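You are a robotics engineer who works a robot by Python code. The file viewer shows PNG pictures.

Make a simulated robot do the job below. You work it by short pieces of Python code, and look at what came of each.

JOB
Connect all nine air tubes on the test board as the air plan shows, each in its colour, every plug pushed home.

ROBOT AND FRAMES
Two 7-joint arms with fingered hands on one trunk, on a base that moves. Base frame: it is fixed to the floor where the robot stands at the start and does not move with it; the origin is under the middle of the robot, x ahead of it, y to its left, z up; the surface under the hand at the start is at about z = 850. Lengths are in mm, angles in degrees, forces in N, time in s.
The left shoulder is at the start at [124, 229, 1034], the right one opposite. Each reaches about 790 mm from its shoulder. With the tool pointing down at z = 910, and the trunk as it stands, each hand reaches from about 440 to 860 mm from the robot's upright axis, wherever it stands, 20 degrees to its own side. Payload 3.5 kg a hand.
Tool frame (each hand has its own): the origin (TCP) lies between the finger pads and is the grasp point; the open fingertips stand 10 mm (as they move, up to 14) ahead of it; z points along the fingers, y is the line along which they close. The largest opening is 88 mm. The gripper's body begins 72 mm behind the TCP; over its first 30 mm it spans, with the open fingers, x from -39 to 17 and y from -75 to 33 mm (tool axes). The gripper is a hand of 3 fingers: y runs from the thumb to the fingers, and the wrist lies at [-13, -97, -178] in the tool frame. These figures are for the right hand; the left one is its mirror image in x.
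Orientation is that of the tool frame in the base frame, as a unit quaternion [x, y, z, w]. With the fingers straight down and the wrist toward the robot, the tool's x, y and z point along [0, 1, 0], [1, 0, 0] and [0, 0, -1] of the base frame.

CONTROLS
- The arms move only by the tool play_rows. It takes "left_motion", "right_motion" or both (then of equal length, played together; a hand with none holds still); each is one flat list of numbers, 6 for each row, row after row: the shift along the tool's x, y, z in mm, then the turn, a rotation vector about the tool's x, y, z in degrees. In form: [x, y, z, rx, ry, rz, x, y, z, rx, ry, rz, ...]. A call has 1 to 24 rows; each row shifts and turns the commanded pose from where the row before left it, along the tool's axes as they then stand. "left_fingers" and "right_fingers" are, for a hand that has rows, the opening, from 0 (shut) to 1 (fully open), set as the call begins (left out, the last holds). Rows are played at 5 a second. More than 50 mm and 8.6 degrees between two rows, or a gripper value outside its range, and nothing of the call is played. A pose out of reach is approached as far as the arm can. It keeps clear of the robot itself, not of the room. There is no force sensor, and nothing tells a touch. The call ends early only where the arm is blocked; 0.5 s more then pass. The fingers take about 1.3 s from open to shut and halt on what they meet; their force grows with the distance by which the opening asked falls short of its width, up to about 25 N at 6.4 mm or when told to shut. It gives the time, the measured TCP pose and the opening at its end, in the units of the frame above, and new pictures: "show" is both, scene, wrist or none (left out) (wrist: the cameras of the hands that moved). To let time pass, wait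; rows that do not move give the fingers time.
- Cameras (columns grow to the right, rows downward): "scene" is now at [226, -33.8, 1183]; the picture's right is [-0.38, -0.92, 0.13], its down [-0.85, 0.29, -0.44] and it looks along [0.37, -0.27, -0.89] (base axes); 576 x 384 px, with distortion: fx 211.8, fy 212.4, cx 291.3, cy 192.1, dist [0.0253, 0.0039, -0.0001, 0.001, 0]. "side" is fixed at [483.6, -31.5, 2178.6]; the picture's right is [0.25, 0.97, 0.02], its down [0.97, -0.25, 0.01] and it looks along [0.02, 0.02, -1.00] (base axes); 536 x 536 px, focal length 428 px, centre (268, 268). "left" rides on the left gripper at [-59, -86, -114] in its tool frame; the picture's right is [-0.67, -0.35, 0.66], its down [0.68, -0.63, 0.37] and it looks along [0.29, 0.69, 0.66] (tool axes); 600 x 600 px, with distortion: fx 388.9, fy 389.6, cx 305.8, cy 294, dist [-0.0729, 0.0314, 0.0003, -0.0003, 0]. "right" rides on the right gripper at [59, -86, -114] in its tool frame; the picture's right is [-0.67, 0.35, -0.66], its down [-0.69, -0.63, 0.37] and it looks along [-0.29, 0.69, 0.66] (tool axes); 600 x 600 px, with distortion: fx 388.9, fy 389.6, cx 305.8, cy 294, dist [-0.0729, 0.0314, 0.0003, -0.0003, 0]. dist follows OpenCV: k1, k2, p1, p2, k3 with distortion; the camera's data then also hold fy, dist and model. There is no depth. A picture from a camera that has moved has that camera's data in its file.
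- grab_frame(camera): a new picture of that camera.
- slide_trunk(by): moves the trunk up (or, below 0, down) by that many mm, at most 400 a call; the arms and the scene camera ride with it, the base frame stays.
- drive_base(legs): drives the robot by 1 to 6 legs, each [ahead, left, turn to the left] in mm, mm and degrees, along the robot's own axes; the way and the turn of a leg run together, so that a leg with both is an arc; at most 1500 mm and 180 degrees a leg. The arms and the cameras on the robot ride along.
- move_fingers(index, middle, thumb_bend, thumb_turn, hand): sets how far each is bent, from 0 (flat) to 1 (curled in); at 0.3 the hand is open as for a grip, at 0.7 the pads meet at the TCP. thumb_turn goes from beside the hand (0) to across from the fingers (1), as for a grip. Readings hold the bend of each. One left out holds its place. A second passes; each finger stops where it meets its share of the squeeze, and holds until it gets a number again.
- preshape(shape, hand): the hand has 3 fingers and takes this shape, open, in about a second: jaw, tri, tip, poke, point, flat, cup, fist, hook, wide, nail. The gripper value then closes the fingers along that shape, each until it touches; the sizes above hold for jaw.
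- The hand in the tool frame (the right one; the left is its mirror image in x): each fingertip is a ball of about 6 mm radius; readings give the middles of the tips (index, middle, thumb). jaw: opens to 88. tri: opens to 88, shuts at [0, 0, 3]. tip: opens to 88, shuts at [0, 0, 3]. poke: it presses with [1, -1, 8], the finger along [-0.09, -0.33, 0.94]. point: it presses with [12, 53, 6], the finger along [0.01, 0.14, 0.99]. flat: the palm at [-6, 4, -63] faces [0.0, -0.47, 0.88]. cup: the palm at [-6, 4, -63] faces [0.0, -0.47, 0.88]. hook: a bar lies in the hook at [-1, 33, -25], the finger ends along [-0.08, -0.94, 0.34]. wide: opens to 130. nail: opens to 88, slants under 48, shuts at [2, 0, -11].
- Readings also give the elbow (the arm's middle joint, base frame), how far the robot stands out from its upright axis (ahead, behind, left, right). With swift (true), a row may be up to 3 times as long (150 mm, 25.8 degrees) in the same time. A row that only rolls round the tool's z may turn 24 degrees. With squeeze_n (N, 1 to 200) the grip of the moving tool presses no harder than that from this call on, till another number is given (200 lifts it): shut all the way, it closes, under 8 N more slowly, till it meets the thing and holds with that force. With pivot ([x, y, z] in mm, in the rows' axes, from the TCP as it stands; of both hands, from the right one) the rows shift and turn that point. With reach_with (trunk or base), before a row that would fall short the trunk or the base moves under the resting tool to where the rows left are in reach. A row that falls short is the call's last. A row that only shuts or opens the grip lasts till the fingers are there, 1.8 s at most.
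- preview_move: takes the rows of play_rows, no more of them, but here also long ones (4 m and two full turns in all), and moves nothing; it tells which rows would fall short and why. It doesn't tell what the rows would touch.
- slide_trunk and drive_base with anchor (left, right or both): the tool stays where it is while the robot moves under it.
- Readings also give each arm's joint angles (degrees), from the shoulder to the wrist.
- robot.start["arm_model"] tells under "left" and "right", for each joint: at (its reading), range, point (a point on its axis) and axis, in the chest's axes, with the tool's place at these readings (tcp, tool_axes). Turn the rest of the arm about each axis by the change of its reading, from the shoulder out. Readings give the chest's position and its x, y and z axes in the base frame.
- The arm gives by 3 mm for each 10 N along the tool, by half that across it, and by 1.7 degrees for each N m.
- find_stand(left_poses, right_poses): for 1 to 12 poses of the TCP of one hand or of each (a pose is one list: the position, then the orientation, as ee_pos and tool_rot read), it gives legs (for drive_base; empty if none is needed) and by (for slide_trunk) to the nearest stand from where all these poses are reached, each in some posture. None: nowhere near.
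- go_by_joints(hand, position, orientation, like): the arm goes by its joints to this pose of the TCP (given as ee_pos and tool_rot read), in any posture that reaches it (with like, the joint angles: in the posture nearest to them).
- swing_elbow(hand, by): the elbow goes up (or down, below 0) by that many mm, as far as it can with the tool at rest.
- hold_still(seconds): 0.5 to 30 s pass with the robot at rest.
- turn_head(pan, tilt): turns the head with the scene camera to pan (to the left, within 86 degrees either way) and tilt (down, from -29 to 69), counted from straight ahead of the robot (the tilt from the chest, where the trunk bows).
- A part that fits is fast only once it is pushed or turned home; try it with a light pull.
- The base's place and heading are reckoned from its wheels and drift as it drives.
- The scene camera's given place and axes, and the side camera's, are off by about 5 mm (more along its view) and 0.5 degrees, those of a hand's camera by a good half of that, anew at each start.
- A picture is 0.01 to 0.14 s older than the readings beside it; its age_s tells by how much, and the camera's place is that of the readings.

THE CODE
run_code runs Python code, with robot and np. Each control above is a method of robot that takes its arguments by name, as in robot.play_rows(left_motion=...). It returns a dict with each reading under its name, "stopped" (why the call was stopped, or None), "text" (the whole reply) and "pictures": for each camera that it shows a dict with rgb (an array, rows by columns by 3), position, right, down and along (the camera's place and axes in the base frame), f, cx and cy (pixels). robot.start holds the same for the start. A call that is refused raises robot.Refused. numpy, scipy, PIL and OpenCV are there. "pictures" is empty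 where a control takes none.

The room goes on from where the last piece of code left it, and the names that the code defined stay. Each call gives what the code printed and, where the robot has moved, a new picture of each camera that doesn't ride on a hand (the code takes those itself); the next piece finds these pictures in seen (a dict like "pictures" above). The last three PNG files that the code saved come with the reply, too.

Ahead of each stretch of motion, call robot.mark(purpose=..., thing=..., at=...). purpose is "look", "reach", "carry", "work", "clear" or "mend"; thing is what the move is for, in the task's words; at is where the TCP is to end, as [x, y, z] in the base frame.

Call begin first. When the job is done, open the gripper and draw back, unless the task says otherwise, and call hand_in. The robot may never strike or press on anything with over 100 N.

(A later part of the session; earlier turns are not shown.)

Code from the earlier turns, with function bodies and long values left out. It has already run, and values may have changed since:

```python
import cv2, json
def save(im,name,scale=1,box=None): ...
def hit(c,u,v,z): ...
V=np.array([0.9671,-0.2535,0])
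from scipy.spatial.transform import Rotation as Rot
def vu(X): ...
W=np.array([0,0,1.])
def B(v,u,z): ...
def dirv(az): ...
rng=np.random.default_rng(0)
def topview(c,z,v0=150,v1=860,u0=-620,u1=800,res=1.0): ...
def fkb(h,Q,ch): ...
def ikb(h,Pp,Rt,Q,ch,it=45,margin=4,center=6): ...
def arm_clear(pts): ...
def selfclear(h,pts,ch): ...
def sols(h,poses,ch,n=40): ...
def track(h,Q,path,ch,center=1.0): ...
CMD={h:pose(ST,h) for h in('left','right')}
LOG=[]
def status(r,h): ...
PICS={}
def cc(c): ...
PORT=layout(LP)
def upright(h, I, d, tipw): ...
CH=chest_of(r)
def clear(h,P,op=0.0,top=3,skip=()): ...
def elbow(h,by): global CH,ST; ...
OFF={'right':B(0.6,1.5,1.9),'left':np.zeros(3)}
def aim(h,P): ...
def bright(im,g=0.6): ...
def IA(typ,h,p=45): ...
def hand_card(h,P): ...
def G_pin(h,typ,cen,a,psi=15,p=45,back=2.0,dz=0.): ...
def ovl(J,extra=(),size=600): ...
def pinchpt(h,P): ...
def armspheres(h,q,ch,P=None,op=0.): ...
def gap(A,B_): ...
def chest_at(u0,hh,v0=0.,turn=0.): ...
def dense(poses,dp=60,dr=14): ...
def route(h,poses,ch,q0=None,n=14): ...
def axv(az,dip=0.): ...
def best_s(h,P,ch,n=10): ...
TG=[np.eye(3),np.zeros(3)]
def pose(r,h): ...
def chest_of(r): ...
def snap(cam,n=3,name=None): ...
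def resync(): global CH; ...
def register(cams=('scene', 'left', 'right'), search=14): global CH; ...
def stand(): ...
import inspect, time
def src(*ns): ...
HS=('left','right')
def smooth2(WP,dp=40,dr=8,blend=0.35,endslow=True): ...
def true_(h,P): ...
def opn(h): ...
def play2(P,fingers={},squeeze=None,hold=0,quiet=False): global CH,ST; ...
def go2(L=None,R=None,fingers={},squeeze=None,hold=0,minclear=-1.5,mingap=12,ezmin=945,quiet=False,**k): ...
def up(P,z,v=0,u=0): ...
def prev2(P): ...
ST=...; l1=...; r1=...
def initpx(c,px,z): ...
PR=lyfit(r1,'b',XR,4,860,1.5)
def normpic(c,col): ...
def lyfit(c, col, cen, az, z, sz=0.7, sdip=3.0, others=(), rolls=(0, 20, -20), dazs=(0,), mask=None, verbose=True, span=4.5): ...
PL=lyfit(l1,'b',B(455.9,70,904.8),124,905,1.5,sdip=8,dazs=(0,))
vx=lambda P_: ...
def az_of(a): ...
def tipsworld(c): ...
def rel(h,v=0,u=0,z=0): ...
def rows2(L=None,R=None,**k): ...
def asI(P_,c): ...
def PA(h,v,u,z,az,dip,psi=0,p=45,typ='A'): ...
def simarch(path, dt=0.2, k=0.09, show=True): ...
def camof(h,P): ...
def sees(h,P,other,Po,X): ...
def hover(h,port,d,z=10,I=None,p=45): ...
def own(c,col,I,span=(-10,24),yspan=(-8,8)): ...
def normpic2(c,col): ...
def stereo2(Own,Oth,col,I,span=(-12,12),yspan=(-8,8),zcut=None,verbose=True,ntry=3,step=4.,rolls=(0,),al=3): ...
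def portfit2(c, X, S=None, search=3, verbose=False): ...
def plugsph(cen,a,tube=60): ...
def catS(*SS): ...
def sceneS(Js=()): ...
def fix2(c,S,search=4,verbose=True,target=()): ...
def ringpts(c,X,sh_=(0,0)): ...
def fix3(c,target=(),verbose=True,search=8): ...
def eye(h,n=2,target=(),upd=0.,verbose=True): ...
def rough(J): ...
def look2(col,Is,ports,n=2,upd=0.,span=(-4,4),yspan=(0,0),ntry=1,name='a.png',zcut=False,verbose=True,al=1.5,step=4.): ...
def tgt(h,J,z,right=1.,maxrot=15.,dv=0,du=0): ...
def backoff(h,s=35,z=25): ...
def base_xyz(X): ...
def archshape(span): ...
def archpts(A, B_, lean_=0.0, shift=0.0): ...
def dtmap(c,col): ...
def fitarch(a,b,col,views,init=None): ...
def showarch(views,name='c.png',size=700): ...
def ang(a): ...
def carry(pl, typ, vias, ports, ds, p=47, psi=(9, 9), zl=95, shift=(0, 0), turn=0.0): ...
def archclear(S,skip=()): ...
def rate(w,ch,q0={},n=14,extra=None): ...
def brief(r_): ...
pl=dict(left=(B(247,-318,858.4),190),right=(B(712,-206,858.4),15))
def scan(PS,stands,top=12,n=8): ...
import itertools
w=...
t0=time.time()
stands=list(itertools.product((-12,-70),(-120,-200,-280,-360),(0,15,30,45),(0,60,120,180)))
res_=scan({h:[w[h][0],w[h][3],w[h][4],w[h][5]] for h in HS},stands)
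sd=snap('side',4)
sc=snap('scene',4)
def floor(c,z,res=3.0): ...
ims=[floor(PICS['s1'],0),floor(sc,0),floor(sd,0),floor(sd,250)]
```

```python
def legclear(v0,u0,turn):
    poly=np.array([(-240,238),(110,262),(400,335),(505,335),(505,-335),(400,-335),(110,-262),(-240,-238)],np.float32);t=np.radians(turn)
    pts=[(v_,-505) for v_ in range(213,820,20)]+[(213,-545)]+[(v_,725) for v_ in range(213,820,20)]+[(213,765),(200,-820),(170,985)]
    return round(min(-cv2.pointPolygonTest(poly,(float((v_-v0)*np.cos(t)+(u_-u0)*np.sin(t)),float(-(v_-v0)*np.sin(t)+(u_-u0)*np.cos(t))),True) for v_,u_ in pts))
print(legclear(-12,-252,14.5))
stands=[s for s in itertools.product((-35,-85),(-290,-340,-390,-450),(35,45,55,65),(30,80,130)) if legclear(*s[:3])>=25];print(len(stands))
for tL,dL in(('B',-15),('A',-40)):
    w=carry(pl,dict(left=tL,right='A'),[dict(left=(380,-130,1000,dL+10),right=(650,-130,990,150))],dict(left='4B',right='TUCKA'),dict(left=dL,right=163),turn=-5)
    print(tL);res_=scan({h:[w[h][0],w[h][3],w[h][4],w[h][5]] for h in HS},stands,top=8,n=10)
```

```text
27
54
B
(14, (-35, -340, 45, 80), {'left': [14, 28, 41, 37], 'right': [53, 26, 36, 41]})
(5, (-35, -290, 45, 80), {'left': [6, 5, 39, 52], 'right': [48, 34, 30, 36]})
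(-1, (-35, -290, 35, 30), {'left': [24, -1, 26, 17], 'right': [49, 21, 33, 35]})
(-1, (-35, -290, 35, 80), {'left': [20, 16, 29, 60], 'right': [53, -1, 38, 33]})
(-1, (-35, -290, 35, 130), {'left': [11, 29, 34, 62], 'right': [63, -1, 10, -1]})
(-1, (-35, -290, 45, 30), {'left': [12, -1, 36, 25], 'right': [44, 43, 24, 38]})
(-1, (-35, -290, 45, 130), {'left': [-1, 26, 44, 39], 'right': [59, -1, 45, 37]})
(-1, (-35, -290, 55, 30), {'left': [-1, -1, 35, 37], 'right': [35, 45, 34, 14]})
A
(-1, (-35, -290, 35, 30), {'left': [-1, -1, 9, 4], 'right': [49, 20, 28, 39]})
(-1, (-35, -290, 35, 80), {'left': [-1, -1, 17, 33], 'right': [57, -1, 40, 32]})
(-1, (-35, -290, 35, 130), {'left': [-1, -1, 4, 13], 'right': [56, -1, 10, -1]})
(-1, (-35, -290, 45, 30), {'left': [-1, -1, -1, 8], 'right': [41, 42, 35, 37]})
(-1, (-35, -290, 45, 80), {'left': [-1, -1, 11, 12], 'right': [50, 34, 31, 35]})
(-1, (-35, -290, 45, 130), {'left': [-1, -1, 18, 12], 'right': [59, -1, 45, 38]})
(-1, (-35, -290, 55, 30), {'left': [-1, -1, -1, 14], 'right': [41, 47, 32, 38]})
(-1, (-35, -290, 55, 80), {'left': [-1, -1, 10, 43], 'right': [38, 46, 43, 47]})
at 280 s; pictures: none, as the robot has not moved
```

```python
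def plan2(L=None,R=None,ops={},start=None,q0=None,ch=None,verbose=True,skip=(),tube=False,askip=(),**k):
    # L,R: lists of true poses. Returns the rows' poses and the worst margins
    W_={h:w for h,w in(('left',L),('right',R)) if w};n=max(len(w) for w in W_.values());ch=ch or CH
    start=start or {h:true_(h,CMD[h]) for h in HS};q0=q0 or {h:ST[h+'_joint angles'] for h in HS}
    P=smooth2({h:[start[h]]+list(w)+[w[-1]]*(n-len(w)) for h,w in W_.items()},**k);m=len(next(iter(P.values())));info={};Q={}
    for h in HS:
        if h in P:
            T=track(h,q0[h],P[h][1:],ch);Q[h]=T['hist'][:,0];op=ops.get(h,opn(h))
            cl=[clear(h,p_,op,1,skip)[0] for p_ in P[h][1:]];j=int(np.argmin([c_[1] for c_ in cl]))
            info[h]=dict(err=round(float(T['err'][0]),1),mg=round(T['mg'][0]),ez=round(T['ez'][0]),card=round(min(T['card'][0],min(hand_card(h,p_) for p_ in P[h]))),self=round(T['self'][0]),clear=cl[j]+(j+1,),q=T['Q'][0].round().astype(int).tolist())
        else: Q[h]=np.tile(q0[h],(m,1))
    S=[{h:armspheres(h,Q[h][i],ch,P[h][i] if h in P else start[h],ops.get(h,opn(h))) for h in HS} for i in range(m)]
    g=[gap(s['left'],s['right']) for s in S];info['gap']=(round(min(g)),int(np.argmin(g)));info['rows']=m-1
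    for h in P:
        a=[archclear(s[h],askip) for s in S[1:]];j=int(np.argmin([x[0] for x in a]));info[h]['arch']=(round(a[j][0]),a[j][1],j+1);info[h]['archend']=round(a[-1][0])
    if tube:
        o=[]
        for i in range(m):
            A,B_=[pinchpt(h,P[h][i] if h in P else start[h]) for h in HS];sp=np.hypot(*(A-B_)[:2])
            o.append((round(sp),round(archclear((archpts(A,B_),np.full(41,3.)))[0])) if sp<370 else (round(np.linalg.norm(A-B_)),))
        info['tube']=o
    if verbose:
        for h in P: print('  ',h,info[h])
        print('  ',{k_:v_ for k_,v_ in info.items() if k_ not in HS})
    return P,info,{h:Q[h][-1] for h in HS}
def chest_now(v0,u0,turn,hh): return chest_at(u0,hh,v0,turn)
def simdrive(st0,st1,poses,q,anchor=HS,n=8,verbose=True):
    # the arms while the base goes from st0 to st1 (v0,u0,turn,h); hands not anchored ride along
    q=dict(q);out={};c0=chest_now(*st0);worst={h:[999,999,999,999,0] for h in HS};P=dict(poses)
    for t in np.linspace(0,1,n+1)[1:]:
        ch=chest_now(*(np.array(st0)*(1-t)+np.array(st1)*t))
        for h in HS:
            if h not in anchor: Q_=ch[1]@c0[1].T;P[h]=(ch[0]+Q_@(poses[h][0]-c0[0]),Q_@poses[h][1])
            T=track(h,q[h],[P[h]],ch);q[h]=T['Q'][0];w_=worst[h];S=armspheres(h,q[h],ch,P[h],0.3)
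            worst[h]=[min(w_[0],T['mg'][0]),min(w_[1],T['card'][0],hand_card(h,P[h])),min(w_[2],archclear(S)[0]),min(w_[3],clear(h,P[h],0.3,1)[0][1]),max(w_[4],T['err'][0])]
    if verbose: print('   drive (mg,card,arch,clear,err)',{h:np.round(w_).astype(int).tolist() for h,w_ in worst.items()},'leg',min(legclear(*(np.array(st0)*(1-t)+np.array(st1)*t)[:3]) for t in np.linspace(0,1,9)))
    return P,q,chest_now(*st1)
def standnow(): (v_,u_),t_=stand();return (v_,u_,t_,245+105-ST['trunk travel left (down, up)'][1])
print(standnow(),vu(CH[0]),vu(chest_now(*standnow())[0]))
TY=dict(left='B',right='A');PT=dict(left='4B',right='TUCKA')
def GG(h,v,u,z,az,dip,p=47,psi=0): return G_pin(h,TY[h],B(v,u,z),axv(az,dip),psi,p,2,0)
GL=GG('left',247,-318,858.7,190,0,45,9);GR=GG('right',712,-206,858.7,15,0,45,9)
wl=[up(GL,18),GG('left',270,-285,915,186,27),GG('left',315,-225,965,180,57),GG('left',365,-170,990,176,88),GG('left',410,0,985,168,90),upright('left',IA('B','left',47),-15,PORT['4B']+W*10)]
wr=[up(GR,18),GG('right',722,-222,915,8,27),GG('right',745,-235,965,-2,57),GG('right',675,-190,990,-15,88),GG('right',635,-50,985,-17,90),upright('right',IA('A','right',47),163,PORT['TUCKA']+W*10)]
for st1 in[(-35,-340,45,80),(-35,-330,42,105),(-35,-330,42,60),(-60,-360,45,60),(-35,-320,38,70)]:
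    print(st1);a0=[up(true_('left',CMD['left']),50,-40,0),GG('left',330,-170,985,195,0,45,5)];b0=[up(true_('right',CMD['right']),35,25,-20),up(GR,75)]
    P,info,q=plan2(a0,b0,ops=dict(left=.3,right=.3),verbose=st1==(-35,-340,45,80))
    Pz,q,ch=simdrive(standnow(),st1,dict(left=a0[-1],right=b0[-1]),q)
    P,info,q=plan2([up(GL,45),GL],[up(GR,40),GR],ops=dict(left=.3,right=.3),start=Pz,q0=q,ch=ch)
    P,info,q=plan2(wl,wr,ops=dict(left=.1,right=.1),start=dict(left=GL,right=GR),q0=q,ch=ch,tube=True)
```

```text
(np.float64(-12.8), np.float64(-253.2), np.float64(14.592925879940893), 105.0) [  10.5 -248.6 1130.9] [   9.8 -242.3 1128.2]
(-35, -340, 45, 80)
   left {'err': 0.0, 'mg': 13, 'ez': 1050, 'card': 79, 'self': 197, 'clear': ('index/plug4A', 43.0, 1), 'q': [73, 36, -51, 95, 151, -99, 28], 'arch': (11, '4A-TUCKB', 18), 'archend': 11}
   right {'err': 0.0, 'mg': 25, 'ez': 998, 'card': 588, 'self': 185, 'clear': ('thumb/plugTUCKB', 46.0, 1), 'q': [63, 27, -19, 68, 77, -76, -63], 'arch': (45, '4A-TUCKB', 1), 'archend': 54}
   {'gap': (167, 18), 'rows': 18}
   drive (mg,card,arch,clear,err) {'left': [4, 143, 10, 122, 9], 'right': [52, 593, 54, 63, 0]} leg 26
   left {'err': 6.1, 'mg': 4, 'ez': 971, 'card': 333, 'self': 102, 'clear': ('index/table', -1.8, 7), 'q': [79, -15, -59, 61, 140, -118, 22], 'arch': (7, '4A-TUCKB', 1), 'archend': 134}
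   right {'err': 0.0, 'mg': 52, 'ez': 935, 'card': 593, 'self': 253, 'clear': ('index/table', -1.8, 7), 'q': [32, 53, 0, 90, 75, -70, -51], 'arch': (50, '4A-TUCKB', 6), 'archend': 52}
   {'gap': (97, 6), 'rows': 7}
code188:14: RuntimeWarning: invalid value encountered in power
  return A+x[:,None]*d+z[:,None]*W+(w**1.6)[:,None]*(lean_*n+shift*d/np.linalg.norm(d))
Traceback (most recent call last):
  File "code194", line 51, in <module>
    P,info,q=plan2(wl,wr,ops=dict(left=.1,right=.1),start=dict(left=GL,right=GR),q0=q,ch=ch,tube=True)
             ~~~~~^^^^^^^^^^^^^^^^^^^^^^^^^^^^^^^^^^^^^^^^^^^^^^^^^^^^^^^^^^^^^^^^^^^^^^^^^^^^^^^^^^^^
  File "code194", line 21, in plan2
    o.append((round(sp),round(archclear((archpts(A,B_),np.full(41,3.)))[0])) if sp<370 else (round(np.linalg.norm(A-B_)),))
                        ~~~~~^^^^^^^^^^^^^^^^^^^^^^^^^^^^^^^^^^^^^^^^^^^^^^
ValueError: cannot convert float NaN to integer
at 280 s; pictures: none, as the robot has not moved
```

```python
def archpts(A,B_,lean_=0.,shift=0.):
    d=B_-A;x,z=archshape(np.hypot(*d[:2]));n=np.cross(W,d);n/=np.linalg.norm(n);w=np.clip((z-18)/(z.max()-18),0,1)
    return A+x[:,None]*d+z[:,None]*W+(w**1.6)[:,None]*(lean_*n+shift*d/np.linalg.norm(d))
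def search(build,x0,lo,hi,secs=50,sig=0.25,n=8,verbose=True):
    # build(x) -> (stand, {hand: poses}); maximises the worst margin
    lo,hi=np.array(lo,float),np.array(hi,float);x0=np.array(x0,float);Q={}
    def ev(x):
        st,w=build(x)[:2];lc=legclear(*st[:3])
        if lc<25: return -500+lc,None
        ch=chest_now(*st);o={}
        for h in w:
            r_=route(h,w[h],ch,None,n)
            if r_ is None: return -400,None
            o[h]=r_
        s=[r_['s'] for r_ in o.values()]+[min(hand_card(h,p_) for p_ in w[h])/1.5 for h in w];return min(s)+0.1*np.mean(np.minimum(s,45)),o
    best=(*ev(x0),x0);t0=time.time();k=0
    while time.time()-t0<secs:
        k+=1;m=rng.random(len(x0))<0.5;x=np.clip(best[2]+m*rng.normal(0,1,len(x0))*(hi-lo)*sig*rng.choice([0.4,1,1.6]),lo,hi);s,o=ev(x)
        if s>best[0]: best=(s,o,x)
    if verbose: print(k,'tries; score %.0f'%best[0],best[2].round().astype(int).tolist(),{h:brief(r_) for h,r_ in (best[1] or {}).items()})
    return best
def b4(x):
    v0,u0,tn,hh,lv,lu,ca,dv,dL,dR,z3=x;L3=B(lv,lu,z3);R3=L3+dirv(ca)*434;l3,r3=vu(L3),vu(R3)
    l2=np.array([247,-318])*0.6+l3[:2]*0.4;r2=np.array([712,-206])*0.6+r3[:2]*0.4;c2=(ca*0.4+13*0.6)
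    wl=[up(GL,40),GL,up(GL,18),GG('left',*l2,915,180+c2,27),GG('left',*l3,180+ca*0.7,57),GG('left',385,-90,990,180+dL-5,88),GG('left',420,15,975,180+dL,90),upright('left',IA('B','left',47),dL,PORT['4B']+W*10),upright('left',IA('B','left',47),dL,PORT['4B']-W*14)]
    wr=[up(GR,40),GR,up(GR,18),GG('right',*r2,915,c2,27),GG('right',*r3,ca,57),GG('right',660,-215,990,dv-180,88),GG('right',630,-55,975,dR-180,90),upright('right',IA('A','right',47),dR,PORT['TUCKA']+W*10),upright('right',IA('A','right',47),dR,PORT['TUCKA']-W*14)]
    return (v0,u0,tn,hh),dict(left=wl,right=wr)
best=search(b4,[-15,-130,15,60,340,-150,-35,135,-5,160,960],[-90,-280,-5,0,290,-260,-50,115,-25,157,945],[-15,-40,45,200,380,-80,0,170,15,175,990],secs=55)
```

```text
169 tries; score 27 [-21, -280, 37, 0, 380, -137, -43, 152, 8, 163, 958] {'left': 's24 mg24 ez1074 card136 self69 err0', 'right': 's25 mg25 ez1033 card573 self221 err0'}
at 280 s; pictures: none, as the robot has not moved
```

```python
def strip(c,z): 
    k=dict(cc(c));k['rgb']=bright(c['rgb'],0.7);return k
rows_=[]
for S_,C_,u0_ in((sd,sc,-250),(PICS['sd3'],PICS['s3'],0)):
    for c in(S_,C_): rows_.append(np.hstack([topview(strip(c,z),z,60,280,u0_-200,u0_+260,1.15) for z in(860,910,960,1010)]))
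save(np.vstack(rows_),'a.png')
print(vu(cc(sc)['position']),vu(cc(PICS['s3'])['position']))
```

```text
[ 129.2 -238.  1313.7] [ 100.9    4.9 1401.2]
at 280 s; pictures: a.png
```

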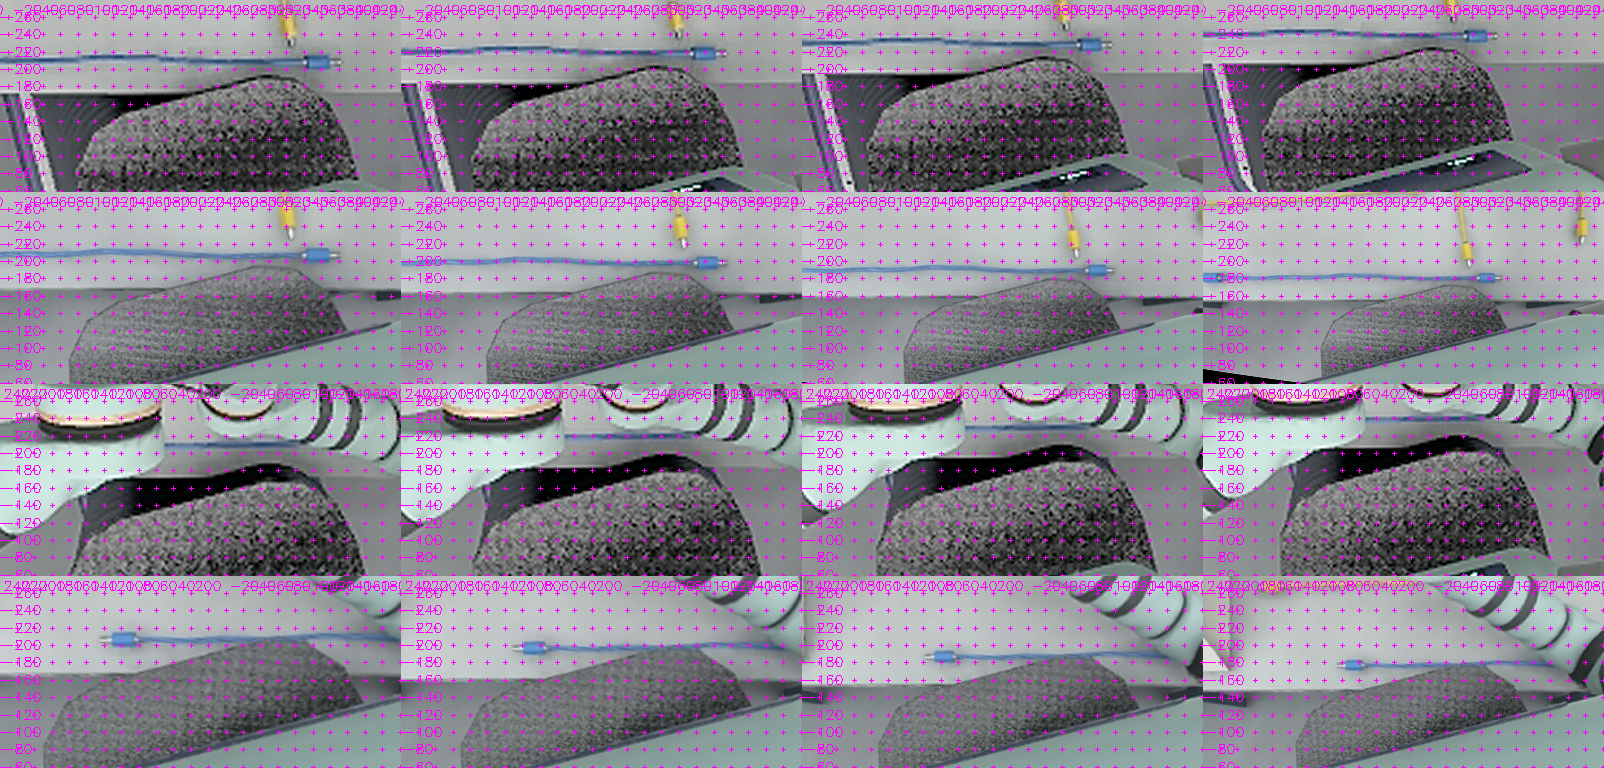

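```python
import re
prev=None
for i,t in enumerate(LOG):
    m=re.search(r'trunk travel left \(down, up\): (.*)',t);m2=re.search(r'robot x, y, heading: (.*)',t);m3=re.search(r'chest position: (.*)',t)
    if m and (prev is None or abs(eval(m.group(1))[1]-prev[0])>6 or np.abs(np.array(eval(m2.group(1)))-prev[1]).max()>6):
        print(i,t.split('\n')[0][:200],m.group(1),m2.group(1),m3.group(1));prev=(eval(m.group(1))[1],np.array(eval(m2.group(1))))
P0=robot.start['pictures'];print(list(P0))
save(np.hstack([cv2.resize(bright(np.array(P0['side']['rgb']),0.7)[0:300,60:460],None,fx=2,fy=2,interpolation=cv2.INTER_CUBIC),cv2.resize(bright(np.array(P0['scene']['rgb']),0.7),(900,600),interpolation=cv2.INTER_CUBIC)]),'a.png')
for k_ in('s1','s3','s4','s9'): print(k_,vu(PICS[k_]['position']))
```

```text
0 time_s: 10.9 [-285.0, 170.0] [2.3, -6.3, -0.1] [-3.5, -1.4, 1209.0]
83 time_s: 247.1 [-284.0, 170.0] [-75.7, -243.5, -0.3] [-79.4, -245.8, 1208.5]
84 time_s: 248.6 [-209.0, 245.0] [-75.6, -243.3, -0.3] [-52.9, -243.4, 1129.1]
['scene', 'right', 'left', 'side']
s1 [ 1.044e+02 -1.000e-01  1.399e+03]
s3 [1.0440e+02 1.0000e+00 1.3998e+03]
s4 [1.0530e+02 3.0000e-01 1.3991e+03]
s9 [ 1.0450e+02 -2.0000e-01  1.4014e+03]
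at 280 s; pictures: a.png
```

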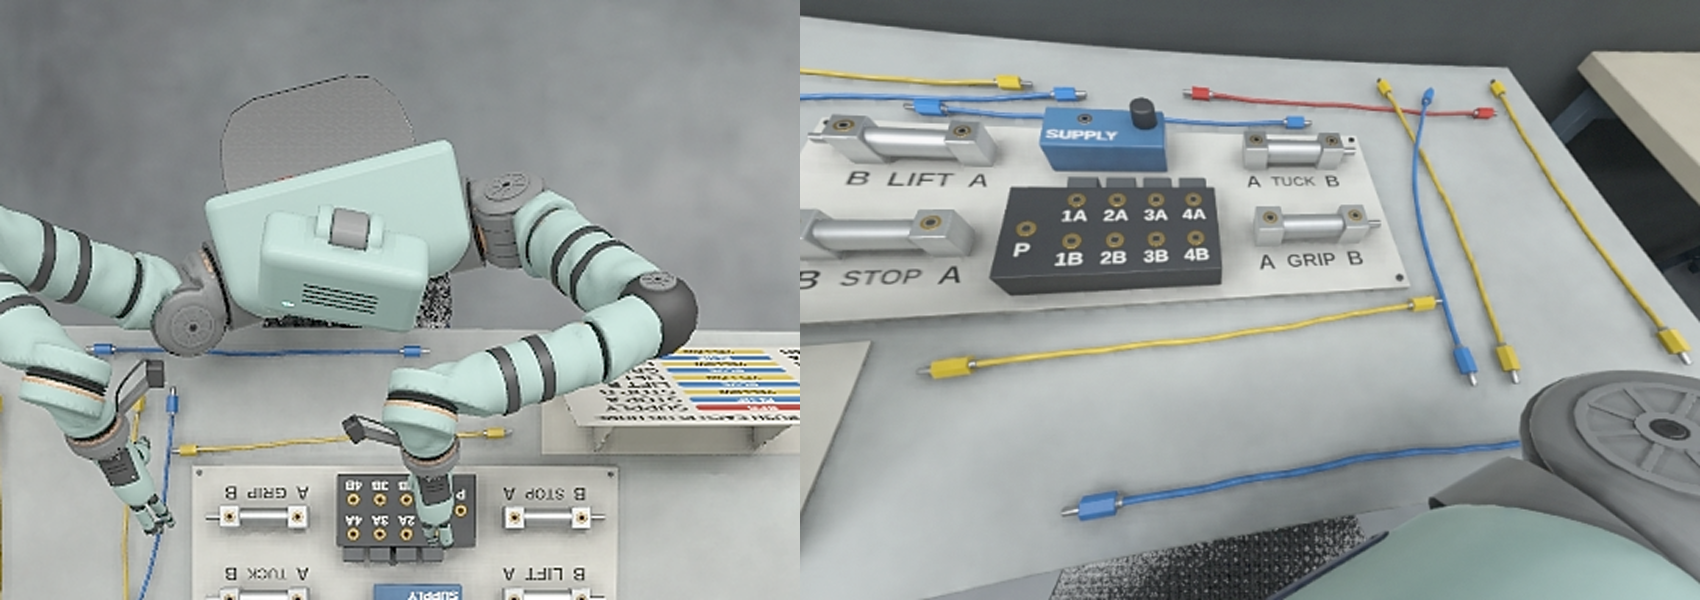

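```python
best=search(b4,[-45,-290,38,0,380,-137,-43,152,8,163,958],[-90,-360,-5,-60,290,-260,-50,115,-25,157,945],[-45,-40,50,200,400,-80,0,170,15,175,990],secs=45,sig=0.15)
bestH=search(b4,[-12,-300,40,140,380,-137,-43,140,8,160,958],[-60,-360,-5,135,290,-260,-50,115,-25,157,945],[-8,-40,50,220,400,-80,0,170,15,175,990],secs=35,sig=0.15)
```

```text
151 tries; score 27 [-45, -290, 38, -18, 380, -150, -39, 152, 2, 163, 955] {'left': 's24 mg24 ez1038 card128 self60 err0', 'right': 's25 mg29 ez1024 card573 self198 err0'}
126 tries; score 17 [-8, -277, 37, 135, 382, -152, -32, 141, -2, 157, 945] {'left': 's14 mg14 ez1096 card133 self119 err0', 'right': 's24 mg24 ez1014 card574 self194 err0'}
at 280 s; pictures: none, as the robot has not moved
```

```python
st1=(-48,-290,38,0);x4=[*st1,380,-148,-39,155,0,163,955];_,w4=b4(x4)
a0=[up(true_('left',CMD['left']),45,-50,10),GG('left',290,-190,960,195,0,45,5)];b0=[up(true_('right',CMD['right']),35,25,-20),up(GR,70)]
P,info,q=plan2(a0,b0,ops=dict(left=.3,right=.3))
s0=standnow();Pz,q,ch=simdrive(s0,st1[:3]+(105,),dict(left=a0[-1],right=b0[-1]),q)
Pz,q,ch=simdrive(st1[:3]+(105,),st1,Pz,q)
P,info,q=plan2([up(GL,45),GL],[up(GR,40),GR],ops=dict(left=.3,right=.3),start=Pz,q0=q,ch=ch)
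P,info,q=plan2(w4['left'][2:-1],w4['right'][2:-1],ops=dict(left=.1,right=.1),start=dict(left=GL,right=GR),q0=q,ch=ch,tube=True)
for h,o,k_ in(('left','right','TUCKA'),('right','left','4B')): print(h,'sees',k_,sees(h,w4[h][-2],o,w4[o][-2],PORT[k_]+W*5),'own',sees(h,w4[h][-2],o,w4[o][-2],PORT[PT[h]]+W*12))
```

```text
left {'err': 0.0, 'mg': 20, 'ez': 1040, 'card': 77, 'self': 185, 'clear': ('index/plug4A', 43.8, 1), 'q': [71, 38, -56, 105, 144, -88, 27], 'arch': (25, '4A-TUCKB', 18), 'archend': 25}
   right {'err': 0.0, 'mg': 25, 'ez': 995, 'card': 588, 'self': 185, 'clear': ('thumb/plugTUCKB', 45.3, 1), 'q': [63, 27, -19, 68, 77, -75, -64], 'arch': (44, '4A-TUCKB', 1), 'archend': 53}
   {'gap': (175, 18), 'rows': 18}
   drive (mg,card,arch,clear,err) {'left': [9, 131, 25, 101, 0], 'right': [54, 594, 53, 60, 0]} leg 26
   drive (mg,card,arch,clear,err) {'left': [4, 213, 25, 101, 0], 'right': [50, 594, 53, 60, 0]} leg 70
   left {'err': 0.0, 'mg': 6, 'ez': 916, 'card': 224, 'self': 101, 'clear': ('index/table', -1.8, 6), 'q': [93, -11, -54, 73, 142, -110, 36], 'arch': (29, '4A-TUCKB', 1), 'archend': 134}
   right {'err': 0.0, 'mg': 49, 'ez': 893, 'card': 594, 'self': 275, 'clear': ('index/table', -1.8, 6), 'q': [44, 63, 0, 95, 89, -79, -45], 'arch': (50, '4A-TUCKB', 5), 'archend': 52}
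   {'gap': (38, 5), 'rows': 6}
   left {'err': 0.0, 'mg': 13, 'ez': 896, 'card': 131, 'self': 103, 'clear': ('index/table', 16.2, 1), 'q': [78, 26, -24, 94, 108, -92, -53], 'arch': (44, '4A-TUCKB', 22), 'archend': 44}
   right {'err': 0.0, 'mg': 14, 'ez': 905, 'card': 468, 'self': 209, 'clear': ('index/table', 16.2, 1), 'q': [78, 44, -4, 56, 132, -117, 40], 'arch': (27, '4A-TUCKB', 22), 'archend': 27}
   {'gap': (42, 1), 'rows': 22, 'tube': [(474,), (471,), (455,), (441,), (429,), (419,), (410,), (404,), (403,), (407,), (413,), (412,), (396,), (371,), (348, 47), (325, 42), (303, 48), (283, 53), (264, 57), (244, 58), (220, 55), (188, 48), (172, 44)]}
left sees TUCKA (array([328., 391.]), 'occ', False, True, 'dist 335 az -31 dip 13') own (array([390., 353.]), 'occ', False, False, 'dist 168 az -33 dip 23')
right sees 4B (array([ 74., 289.]), 'occ', False, False, 'dist 295 az 133 dip 32') own (array([288., 402.]), 'occ', False, True, 'dist 181 az 102 dip 56')
at 280 s; pictures: none, as the robot has not moved
```

```python
def swingq(h,q,P,ch,by):
    q=np.array(q,float);ez=lambda q:fkb(h,q[None],ch)[2][0][3,2];goal=ez(q)+by
    for i in range(60):
        if abs(goal-ez(q))<3: break
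        t,R,pts,_=fkb(h,np.vstack([q,q+np.eye(7)*0.1]),ch);Jm=np.array([np.r_[t[j+1]-t[0],Rot.from_matrix(R[j+1]@R[0].T).as_rotvec()*300] for j in range(7)]).T
        n=np.linalg.svd(Jm)[2][-1];g=(pts[1:,3,2]-pts[0,3,2])@n*10
        if abs(g)<0.3: break
        q=ikb(h,P[0][None],P[1][None],(q+n*np.clip((goal-ez(q))/g,-4,4))[None],ch,it=6,center=0)[0][0]
    return q
def lift(pl,L3,R3,p=47):
    # both plugs from lying to tipped 57 degrees, the tube kept nearly straight
    cL,cR=pl['left'][0],pl['right'][0];a0=az_of(cR-cL);a1=az_of(R3-L3);s0=np.linalg.norm(cR-cL);m0=(cL+cR)/2;m1=(L3+R3)/2;out={h:[] for h in HS}
    for f,zf,dip,span in((0,0.17,3,s0-1),(0.15,0.4,15,466),(0.42,0.65,29,457),(0.72,0.87,44,447),(1,1,58,434)):
        a_=a0+ang(a1-a0)*f;m=m0+(m1-m0)*f;m[2]=m0[2]+(m1[2]-m0[2])*zf;span=min(span,s0+30*f) if s0<466 else span
        for h,sg in(('left',-1),('right',1)):
            ah=a_+(180 if h=='left' else 0);k=max(0,1-2*f);X=m+sg*dirv(a_)*span/2+W*sg*((R3[2]-L3[2])*zf+(cR[2]-cL[2])*(1-zf))/2
            out[h].append(G_pin(h,TY[h],X,axv(ah+ang(pl[h][1]-(a0+(180 if h=='left' else 0)))*k,dip),pl[h][2]*(1-zf*0.9)*k,45+(p-45)*f,2,0))
    return out
pl=dict(left=(B(247,-318,858.7),190,9),right=(B(712,-206,858.7),15,9))
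def way4(pl,dL=0):
    L3=B(380,-150,958);w=lift(pl,L3,L3+dirv(-36)*434)
    w['left']+=[GG('left',385,-95,985,165,88),GG('left',420,15,975,180+dL,90),upright('left',IA('B','left',47),dL,PORT['4B']+W*12)]
    w['right']+=[GG('right',665,-235,985,-32,88),GG('right',630,-55,975,-17,90),upright('right',IA('A','right',47),163,PORT['TUCKA']+W*12)];return w
w4=way4(pl)
P,info,q=plan2(a0,b0,ops=dict(left=.3,right=.3),verbose=False)
Pz,q,ch=simdrive(s0,st1[:3]+(105,),dict(left=a0[-1],right=b0[-1]),q,verbose=False);qd=dict(q)
for bl,br in((80,100),(130,150)):
    print(bl,br);ch=chest_now(*st1[:3],105);q={h:swingq(h,qd[h],Pz[h],ch,b_) for h,b_ in(('left',bl),('right',br))}
    Pz,q,ch=simdrive(st1[:3]+(105,),st1,Pz,q)
    P,info,q=plan2([up(GL,45),GL],[up(GR,40),GR],ops=dict(left=.3,right=.3),start=Pz,q0=q,ch=ch)
    P,info,q=plan2(w4['left'],w4['right'],ops=dict(left=.1,right=.1),start=dict(left=GL,right=GR),q0=q,ch=ch,tube=True)
for dL in(-15,0,15):
    for z in(12,40,70): HL=upright('left',IA('B','left',47),dL,PORT['4B']+W*z);print(dL,z,sees('left',HL,'right',w4['right'][-1],PORT['TUCKA']+W*12),sees('left',HL,'right',w4['right'][-1],PORT['TUCKA']+W*35)[:4])
```

```text
80 100
   drive (mg,card,arch,clear,err) {'left': [4, 213, 25, 101, 0], 'right': [49, 594, 53, 60, 0]} leg 70
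   left {'err': 0.0, 'mg': 6, 'ez': 916, 'card': 224, 'self': 101, 'clear': ('index/table', -1.8, 6), 'q': [93, -11, -54, 73, 142, -110, 36], 'arch': (29, '4A-TUCKB', 1), 'archend': 134}
   right {'err': 0.0, 'mg': 48, 'ez': 997, 'card': 594, 'self': 282, 'clear': ('index/table', -1.8, 6), 'q': [54, 85, -31, 96, 97, -51, -47], 'arch': (50, '4A-TUCKB', 5), 'archend': 52}
   {'gap': (60, 5), 'rows': 6}
   left {'err': 0.0, 'mg': 13, 'ez': 897, 'card': 132, 'self': 87, 'clear': ('index/table', 16.3, 1), 'q': [79, 26, -23, 94, 108, -92, -53], 'arch': (44, '4A-TUCKB', 22), 'archend': 44}
   right {'err': 0.0, 'mg': 13, 'ez': 940, 'card': 467, 'self': 211, 'clear': ('index/table', 16.3, 1), 'q': [78, 45, -6, 56, 133, -116, 39], 'arch': (28, '4A-TUCKB', 22), 'archend': 28}
   {'gap': (58, 2), 'rows': 22, 'tube': [(474,), (473,), (466,), (461,), (456,), (453,), (450,), (445,), (443,), (439,), (434,), (424,), (400,), (375,), (349, 45), (326, 39), (304, 44), (283, 49), (264, 54), (244, 57), (221, 55), (188, 48), (172, 44)]}
130 150
   drive (mg,card,arch,clear,err) {'left': [4, 213, 25, 101, 0], 'right': [48, 594, 53, 60, 0]} leg 70
   left {'err': 0.0, 'mg': 6, 'ez': 916, 'card': 224, 'self': 101, 'clear': ('index/table', -1.8, 6), 'q': [93, -11, -54, 73, 142, -110, 36], 'arch': (29, '4A-TUCKB', 1), 'archend': 134}
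   right {'err': 0.0, 'mg': 47, 'ez': 1041, 'card': 594, 'self': 278, 'clear': ('index/table', -1.8, 6), 'q': [70, 92, -55, 97, 100, -39, -49], 'arch': (50, '4A-TUCKB', 5), 'archend': 52}
   {'gap': (62, 4), 'rows': 6}
   left {'err': 0.0, 'mg': 13, 'ez': 897, 'card': 132, 'self': 87, 'clear': ('index/table', 16.3, 1), 'q': [79, 26, -23, 94, 108, -92, -53], 'arch': (44, '4A-TUCKB', 22), 'archend': 44}
   right {'err': 0.0, 'mg': 8, 'ez': 943, 'card': 467, 'self': 212, 'clear': ('index/table', 16.3, 1), 'q': [78, 46, -9, 56, 135, -114, 38], 'arch': (28, '4A-TUCKB', 22), 'archend': 28}
   {'gap': (60, 2), 'rows': 22, 'tube': [(474,), (473,), (466,), (461,), (456,), (453,), (450,), (445,), (443,), (439,), (434,), (424,), (400,), (375,), (349, 45), (326, 39), (304, 44), (283, 49), (264, 54), (244, 57), (221, 55), (188, 48), (172, 44)]}
-15 12 (array([342., 446.]), 'occ', False, False, 'dist 329 az -38 dip 12') (array([315., 456.]), 'occ', False, False)
-15 40 (array([374., 434.]), 'occ', False, False, 'dist 337 az -38 dip 17') (array([348., 444.]), 'occ', False, False)
-15 70 (array([406., 421.]), 'occ', False, False, 'dist 346 az -38 dip 22') (array([381., 431.]), 'occ', False, False)
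0 12 (array([322., 392.]), 'occ', False, True, 'dist 334 az -31 dip 12') (array([296., 401.]), 'occ', False, True)
0 40 (array([352., 382.]), 'occ', False, True, 'dist 341 az -31 dip 17') (array([328., 391.]), 'occ', False, True)
0 70 (array([383., 371.]), 'occ', False, False, 'dist 351 az -31 dip 21') (array([360., 379.]), 'occ', False, False)
15 12 (array([306., 341.]), 'occ', False, True, 'dist 333 az -24 dip 12') (array([280., 349.]), 'occ', False, True)
15 40 (array([336., 331.]), 'occ', False, False, 'dist 340 az -24 dip 17') (array([311., 339.]), 'occ', False, True)
15 70 (array([367., 322.]), 'occ', False, False, 'dist 349 az -24 dip 22') (array([343., 329.]), 'occ', False, False)
at 280 s; pictures: none, as the robot has not moved
```

```python
def routes(h,poses,ch,n=40,top=5):
    S=sols(h,[poses[0]],ch,n)[0];Q=np.array([s[0] for s in S]);T=track(h,Q,dense(poses,40,8),ch)
    sc=np.minimum.reduce([T['mg'],(T['ez']-940)/2,T['card']/1.5,T['self']/1.5+5,25-T['err']*10]);seen_=[]
    for i in np.argsort(-sc):
        if any(np.abs(Q[i]-x).max()<25 for x in seen_): continue
        seen_.append(Q[i]);print(' ',h,'s%d mg%d ez%d card%d self%d'%(sc[i],T['mg'][i],T['ez'][i],T['card'][i],T['self'][i]),Q[i].round().astype(int),'->',T['Q'][i].round().astype(int),'elbow0',vu(fkb(h,Q[i][None],ch)[2][0][3]).round())
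        if len(seen_)>=top: break
    return seen_
ch=chest_now(*st1)
sl=routes('left',[up(GL,45),GL]+w4['left'],ch);sr=routes('right',[up(GR,45),GR]+w4['right'],ch)
print(ST['left_joint angles'],ST['right_joint angles'])
```

```text
left s22 mg22 ez1049 card131 self59 [134   2 -92  74 -33  77 133] -> [105  51 -70  95 -74  46  80] elbow0 [ 194.   -4. 1112.]
  left s22 mg22 ez1034 card129 self85 [120   1 -77  74 -60  84 145] -> [101  50 -65  95 -79  50  81] elbow0 [ 204.   16. 1050.]
  left s8 mg16 ez956 card126 self85 [103  -7 -56  74 -96 104 150] -> [ 96  47 -56  95 -89  57  82] elbow0 [201.   3. 964.]
  left s-9 mg13 ez1140 card148 self-21 [ 147    0 -108   74 -145  -77  -20] -> [ 142   47 -125   95 -148  -31 -144] elbow0 [ 178.  -44. 1159.]
  left s-21 mg12 ez896 card131 self85 [ 102   -8  -55   73  149 -105   36] -> [ 79  26 -23  94 108 -92 -53] elbow0 [200.   1. 960.]
  right s23 mg23 ez1040 card573 self195 [ 91  96 -73  97 -93  40 108] -> [ 97  65 -72  57 -56  84 141] elbow0 [ 448. -541. 1078.]
  right s23 mg23 ez1004 card573 self198 [  60   88  -32   96 -107   56  104] -> [ 90  62 -53  56 -72  90 145] elbow0 [ 454. -544. 1019.]
  right s11 mg11 ez974 card431 self122 [ 110    3   97   97    6 -125 -110] -> [ 124   18  129   56  -10 -141   -1] elbow0 [ 378. -153. 1008.]
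  right s0 mg5 ez941 card573 self197 [ 95  96 -79  97 109 -39 -52] -> [  78   45   -8   56  134 -115   38] elbow0 [ 447. -540. 1084.]
  right s-1 mg11 ez937 card573 self196 [ 67  92 -42  96 104 -50 -47] -> [  78   44   -5   56  132 -117   40] elbow0 [ 452. -545. 1039.]
[83.1, 80.5, -86.5, 104.3, 113.9, -19.2, 43.0] [67.3, 31.1, -25.8, 46.7, 131.9, -85.8, 21.9]
at 280 s; pictures: none, as the robot has not moved
```

```python
def simjoints(h,q0,q1,ch,other=None,n=16):
    Q=np.array([np.array(q0)*(1-t)+np.array(q1)*t for t in np.linspace(0,1,n)]);t,R,pts,_=fkb(h,Q,ch);o=[]
    for i in range(n):
        S=armspheres(h,Q[i],ch,None,0.3);o.append([archclear(S)[0],clear(h,(t[i],R[i]),0.3,1)[0][1],min(hand_card(h,(t[i],R[i])),arm_clear(pts[i:i+1])[0]),selfclear(h,pts[i:i+1],ch)[0],gap(S,other) if other else 999,pts[i,3,2],870-(S[0]@V+S[1]).max()])
    print('   joints: arch,clear,card,self,gap,ez,wall',np.min(o,0).round().astype(int).tolist(),'tcp',[vu(x).round().astype(int).tolist() for x in t[::3]])
def ikq(h,P,q,ch): return ikb(h,P[0][None],P[1][None],np.array(q,float)[None],ch,it=40,center=0)[0][0]
a0=[up(true_('left',CMD['left']),40,-50,0),up(true_('left',CMD['left']),60,-110,-20)]
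P,info,q=plan2(a0,b0,ops=dict(left=.3,right=.3))
for anc in(HS,('right',)):
    Pz,q1,ch=simdrive(s0,st1[:3]+(105,),dict(left=a0[-1],right=b0[-1]),q,anchor=anc)
    q1['right']=swingq('right',q1['right'],Pz['right'],ch,90)
    Pz,q1,ch=simdrive(st1[:3]+(105,),st1,Pz,q1);print(vu(Pz['left'][0]),q1['left'].round())
    qL=ikq('left',up(GL,55),[128,2,-85,74,-45,80,138],ch);simjoints('left',q1['left'],qL,ch,armspheres('right',q1['right'],ch))
```

```text
left {'err': 0.0, 'mg': 13, 'ez': 1177, 'card': 79, 'self': 203, 'clear': ('index/plug4A', 41.2, 1), 'q': [75, 101, -72, 131, 100, -24, 65], 'arch': (40, '4A-TUCKB', 1), 'archend': 96}
   right {'err': 0.0, 'mg': 25, 'ez': 995, 'card': 588, 'self': 185, 'clear': ('thumb/plugTUCKB', 46.0, 1), 'q': [63, 27, -19, 68, 77, -75, -63], 'arch': (45, '4A-TUCKB', 1), 'archend': 53}
   {'gap': (264, 0), 'rows': 18}
   drive (mg,card,arch,clear,err) {'left': [17, 133, 96, 107, 0], 'right': [54, 594, 53, 60, 0]} leg 26
   drive (mg,card,arch,clear,err) {'left': [41, 133, 96, 107, 0], 'right': [49, 594, 53, 60, 0]} leg 70
[ 370.3   52.8 1010.6] [ 99.  61. -53. 103. 120. -62.  68.]
   joints: arch,clear,card,self,gap,ez,wall [25, 53, 133, 76, 32, 1046, 358] tcp [[370, 53, 1011], [467, -5, 1070], [484, -116, 1126], [421, -247, 1117], [323, -327, 1028], [251, -318, 915]]
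   drive (mg,card,arch,clear,err) {'left': [13, 127, 121, 110, 0], 'right': [54, 594, 53, 60, 0]} leg 26
   drive (mg,card,arch,clear,err) {'left': [9, 158, 309, 152, 0], 'right': [49, 594, 53, 60, 0]} leg 70
[ 182.1  143.  1010.6] [ 88. 115. -52. 134. 129. -42.  66.]
   joints: arch,clear,card,self,gap,ez,wall [58, 53, 113, 76, 43, 1077, 443] tcp [[182, 143, 1011], [307, 132, 1091], [377, 31, 1151], [374, -126, 1143], [315, -263, 1050], [251, -318, 915]]
at 280 s; pictures: none, as the robot has not moved
```

```python
def drive(v0,u0,turn=None,anchor=None):
    global ST
    (v_,u_),t_=stand();dv,du=v0-v_,u0-u_;dt=0. if turn is None else turn-t_;t=np.radians(t_+dt/2);k=1 if abs(dt)<0.01 else np.radians(dt/2)/np.sin(np.radians(dt/2))
    leg=[k*(dv*np.cos(t)+du*np.sin(t)),k*(-dv*np.sin(t)+du*np.cos(t)),dt];kw=dict(anchor=anchor) if anchor else {}
    ST=robot.drive_base(legs=[[float(x) for x in leg]],**kw);LOG.append(ST['text']);print('leg',np.round(leg),'now',stand(),ST['stopped'],'|',ST['text'].split('\n')[0]);resync()
def trunk(by,anchor=None):
    global ST
    ST=robot.slide_trunk(by=float(by),**(dict(anchor=anchor) if anchor else {}));LOG.append(ST['text']);print(ST['trunk travel left (down, up)'],ST['chest position'],ST['stopped'],'|',ST['text'].split('\n')[0]);resync()
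a0=[up(true_('left',CMD['left']),40,-50,0),up(true_('left',CMD['left']),60,-140,-20)]
P,info,q=plan2(a0,b0,ops=dict(left=.3,right=.3),verbose=False)
if prev2(P):
    robot.mark(purpose='reach',thing='both plugs of the yellow tube for 4B - TUCK A',at=base_xyz(GR[0]))
    go2(a0,b0,dp=45,dr=8.4)
    drive(*st1[:3],anchor='both')
    for h in HS: status(ST,h)
```

```text
every row is in reach
left vu [ 341.4   54.1 1011.3] meas-cmd(vu) [0.3 0.6 0.7] rot [0.2 0.1 0.3] w 24.8 q [ 87 108 -87 136 101 -20  61] elbow [ -23.1  279.1 1225.3] t 284.3 stopped: None
right vu [ 707.6 -205.3  931.4] meas-cmd(vu) [0.3 1.3 3.1] rot [-0.1 -0.2  0. ] w 25.6 q [ 67  36 -35  70  84 -64 -61] elbow [ 404.9 -501.7 1027.7] t 284.3 stopped: None
leg [-48. -18.  23.] now (array([ -48.4, -288. ]), np.float64(38.09292587994089)) None | time_s: 288.2
left vu [ 340.8   54.4 1011.3] meas-cmd(vu) [-0.8 -0.7 -0. ] rot [0. 0. 0.] w 24.8 q [ 93  64 -81 103 123 -34  42] elbow [ -52.2  233.3 1176.6] t 288.2 stopped: None
right vu [ 707.8 -205.3  930.6] meas-cmd(vu) [0.7 0.4 2.4] rot [0. 0. 0.] w 25.6 q [ 45  64 -22  84  87 -60 -52] elbow [ 432.  -531.7 1038.2] t 288.2 stopped: None
at 288 s; pictures: scene, side
```

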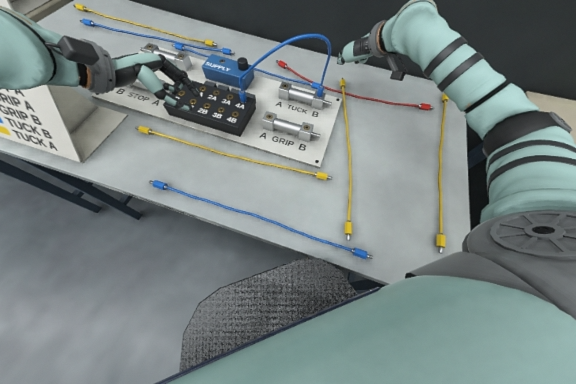

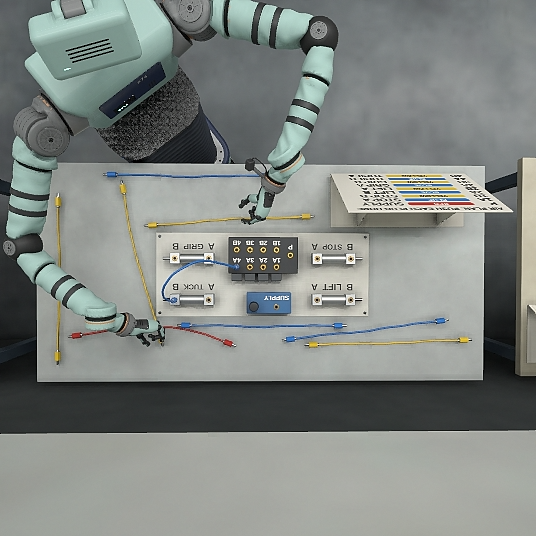

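```python
register();sd=snap('side',4);sc=snap('scene',4);print(standnow())
save(np.hstack([topview(strip(c,0),855,100,260,-420,-120,0.5) for c in(sd,sc)]),'a.png')
```

```text
drift [-0.6 -1.4] turn -0.13 {'scene': 0, 'left': 3, 'right': 0} med 0.06
(np.float64(-49.8), np.float64(-288.3), np.float64(37.96643805457574), 102.0)
at 288 s; pictures: a.png
```

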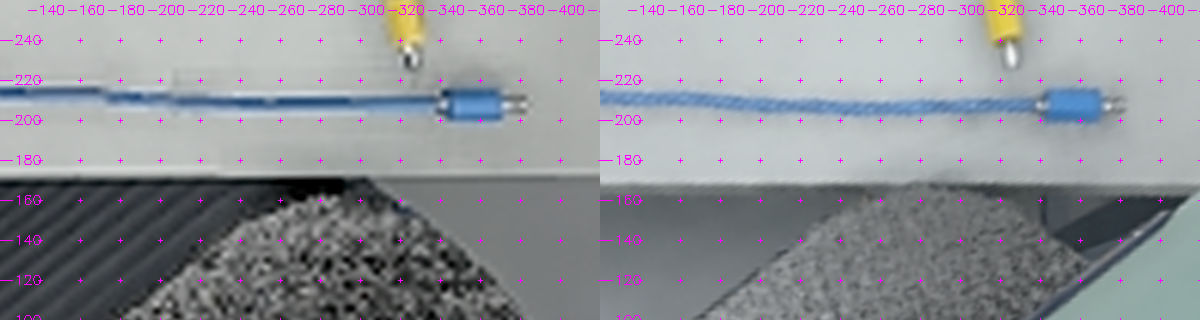

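```python
elbow('right',100)
trunk(-100,anchor='both')
for h in HS: status(ST,h)
register()
qL=ikq('left',up(GL,55),[128,2,-85,74,-45,80,138],CH);print(qL.round());simjoints('left',ST['left_joint angles'],qL,CH,armspheres('right',ST['right_joint angles'],CH))
```

```text
right vu [ 706.4 -207.1  930.4] meas-cmd(vu) [0.6 0.5 2.2] rot [ 0.  0. -0.] w 25.6 q [ 70  80 -69  86  98 -33 -54] elbow [ 443.8 -538.  1139.4] t 289.5 stopped: None
[-107.0, 348.0] [-55.7, -246.2, 1019.8] None | time_s: 291.6
left vu [ 340.1   52.7 1012.2] meas-cmd(vu) [-0.8 -0.7 -0. ] rot [0. 0. 0.] w 24.8 q [114  74 -75 111 129 -45  58] elbow [ -48.5  254.9 1116.6] t 291.6 stopped: None
right vu [ 706.6 -207.5  931.2] meas-cmd(vu) [0.7 0.4 2.4] rot [0. 0. 0.] w 25.6 q [ 83  96 -60  98 107 -48 -47] elbow [ 451.3 -551.9 1077.1] t 291.6 stopped: None
drift [ 0.6 -0.5] turn 0.05 {'scene': 5, 'left': 3, 'right': 0} med 0.31
[128.   4. -85.  77. -44.  78. 140.]
   joints: arch,clear,card,self,gap,ez,wall [33, 53, 154, 82, 46, 1096, 387] tcp [[338, 50, 1016], [435, -5, 1067], [456, -117, 1111], [401, -239, 1096], [314, -312, 1016], [251, -318, 915]]
at 292 s; pictures: scene, side
```

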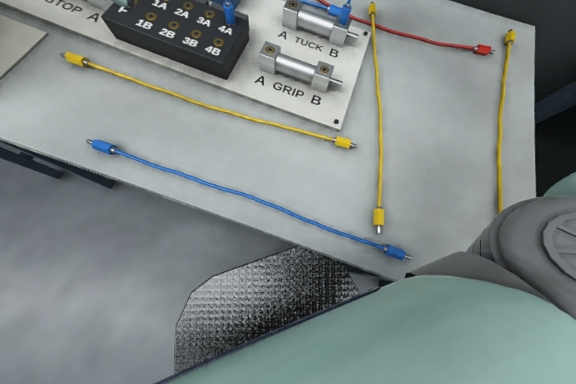

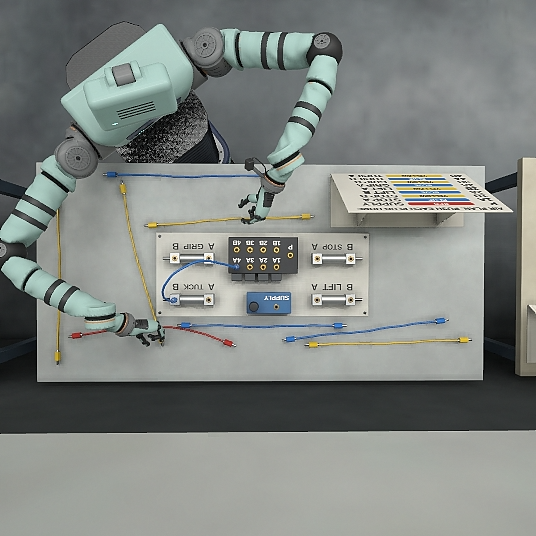

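```python
def joints(h,P,like):
    global ST,CH
    C_=aim(h,P);ST=robot.go_by_joints(hand=h,position=base_xyz(C_[0]),orientation=[float(x) for x in Rot.from_matrix(TG[0].T@C_[1]).as_quat()],like=[float(x) for x in like])
    LOG.append(ST['text']);CH=chest_of(ST);CMD[h]=C_;status(ST,h)
    if ST['stopped']: print(ST['text']);p_,R_=pose(ST,h);CMD[h]=(p_-OFF[h],R_);raise RuntimeError('stopped')
sd=snap('side',4);sc=snap('scene',4)
c0=hit(cc(sc),378,217,858.4);print(vu(c0));PS_=lyfit(sc,'y',c0,190,858.4,0.3,1.,rolls=(0,),span=3)
GL=G_pin('left','B',PS_['cw'],dirv(az_of(PS_['a'])),9,45,2,0.3)
joints('left',up(GL,45),ikq('left',up(GL,45),qL,CH))
l1=eye('left',2);r1=eye('right',2)
save(np.hstack([bright(l1['rgb']),bright(r1['rgb'])]),'a.png')
PL=lyfit(l1,'y',PS_['cw'],az_of(PS_['a']),858.4,1.0);PR=lyfit(r1,'y',B(712,-206,859),15,859,1.2,span=7.5)
save(np.hstack([ovl(PL),ovl(PR)]),'b.png')
```

```text
[ 251.7 -320.8  858.4]
plug [ 253.9 -320.9  858.4] az -171.1 dip 0.0 corner 3 support [0.83] med 0.11
Traceback (most recent call last):
  File "code206", line 10, in <module>
    joints('left',up(GL,45),ikq('left',up(GL,45),qL,CH))
    ~~~~~~^^^^^^^^^^^^^^^^^^^^^^^^^^^^^^^^^^^^^^^^^^^^^^
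  File "code206", line 4, in joints
    C_=aim(h,P);ST=robot.go_by_joints(hand=h,position=base_xyz(C_[0]),orientation=[float(x) for x in Rot.from_matrix(TG[0].T@C_[1]).as_quat()],like=[float(x) for x in like])
                   ~~~~~~~~~~~~~~~~~~^^^^^^^^^^^^^^^^^^^^^^^^^^^^^^^^^^^^^^^^^^^^^^^^^^^^^^^^^^^^^^^^^^^^^^^^^^^^^^^^^^^^^^^^^^^^^^^^^^^^^^^^^^^^^^^^^^^^^^^^^^^^^^^^^^^^^^^^
Refused: it found no way there; nothing moved
at 292 s; pictures: scene, side
```

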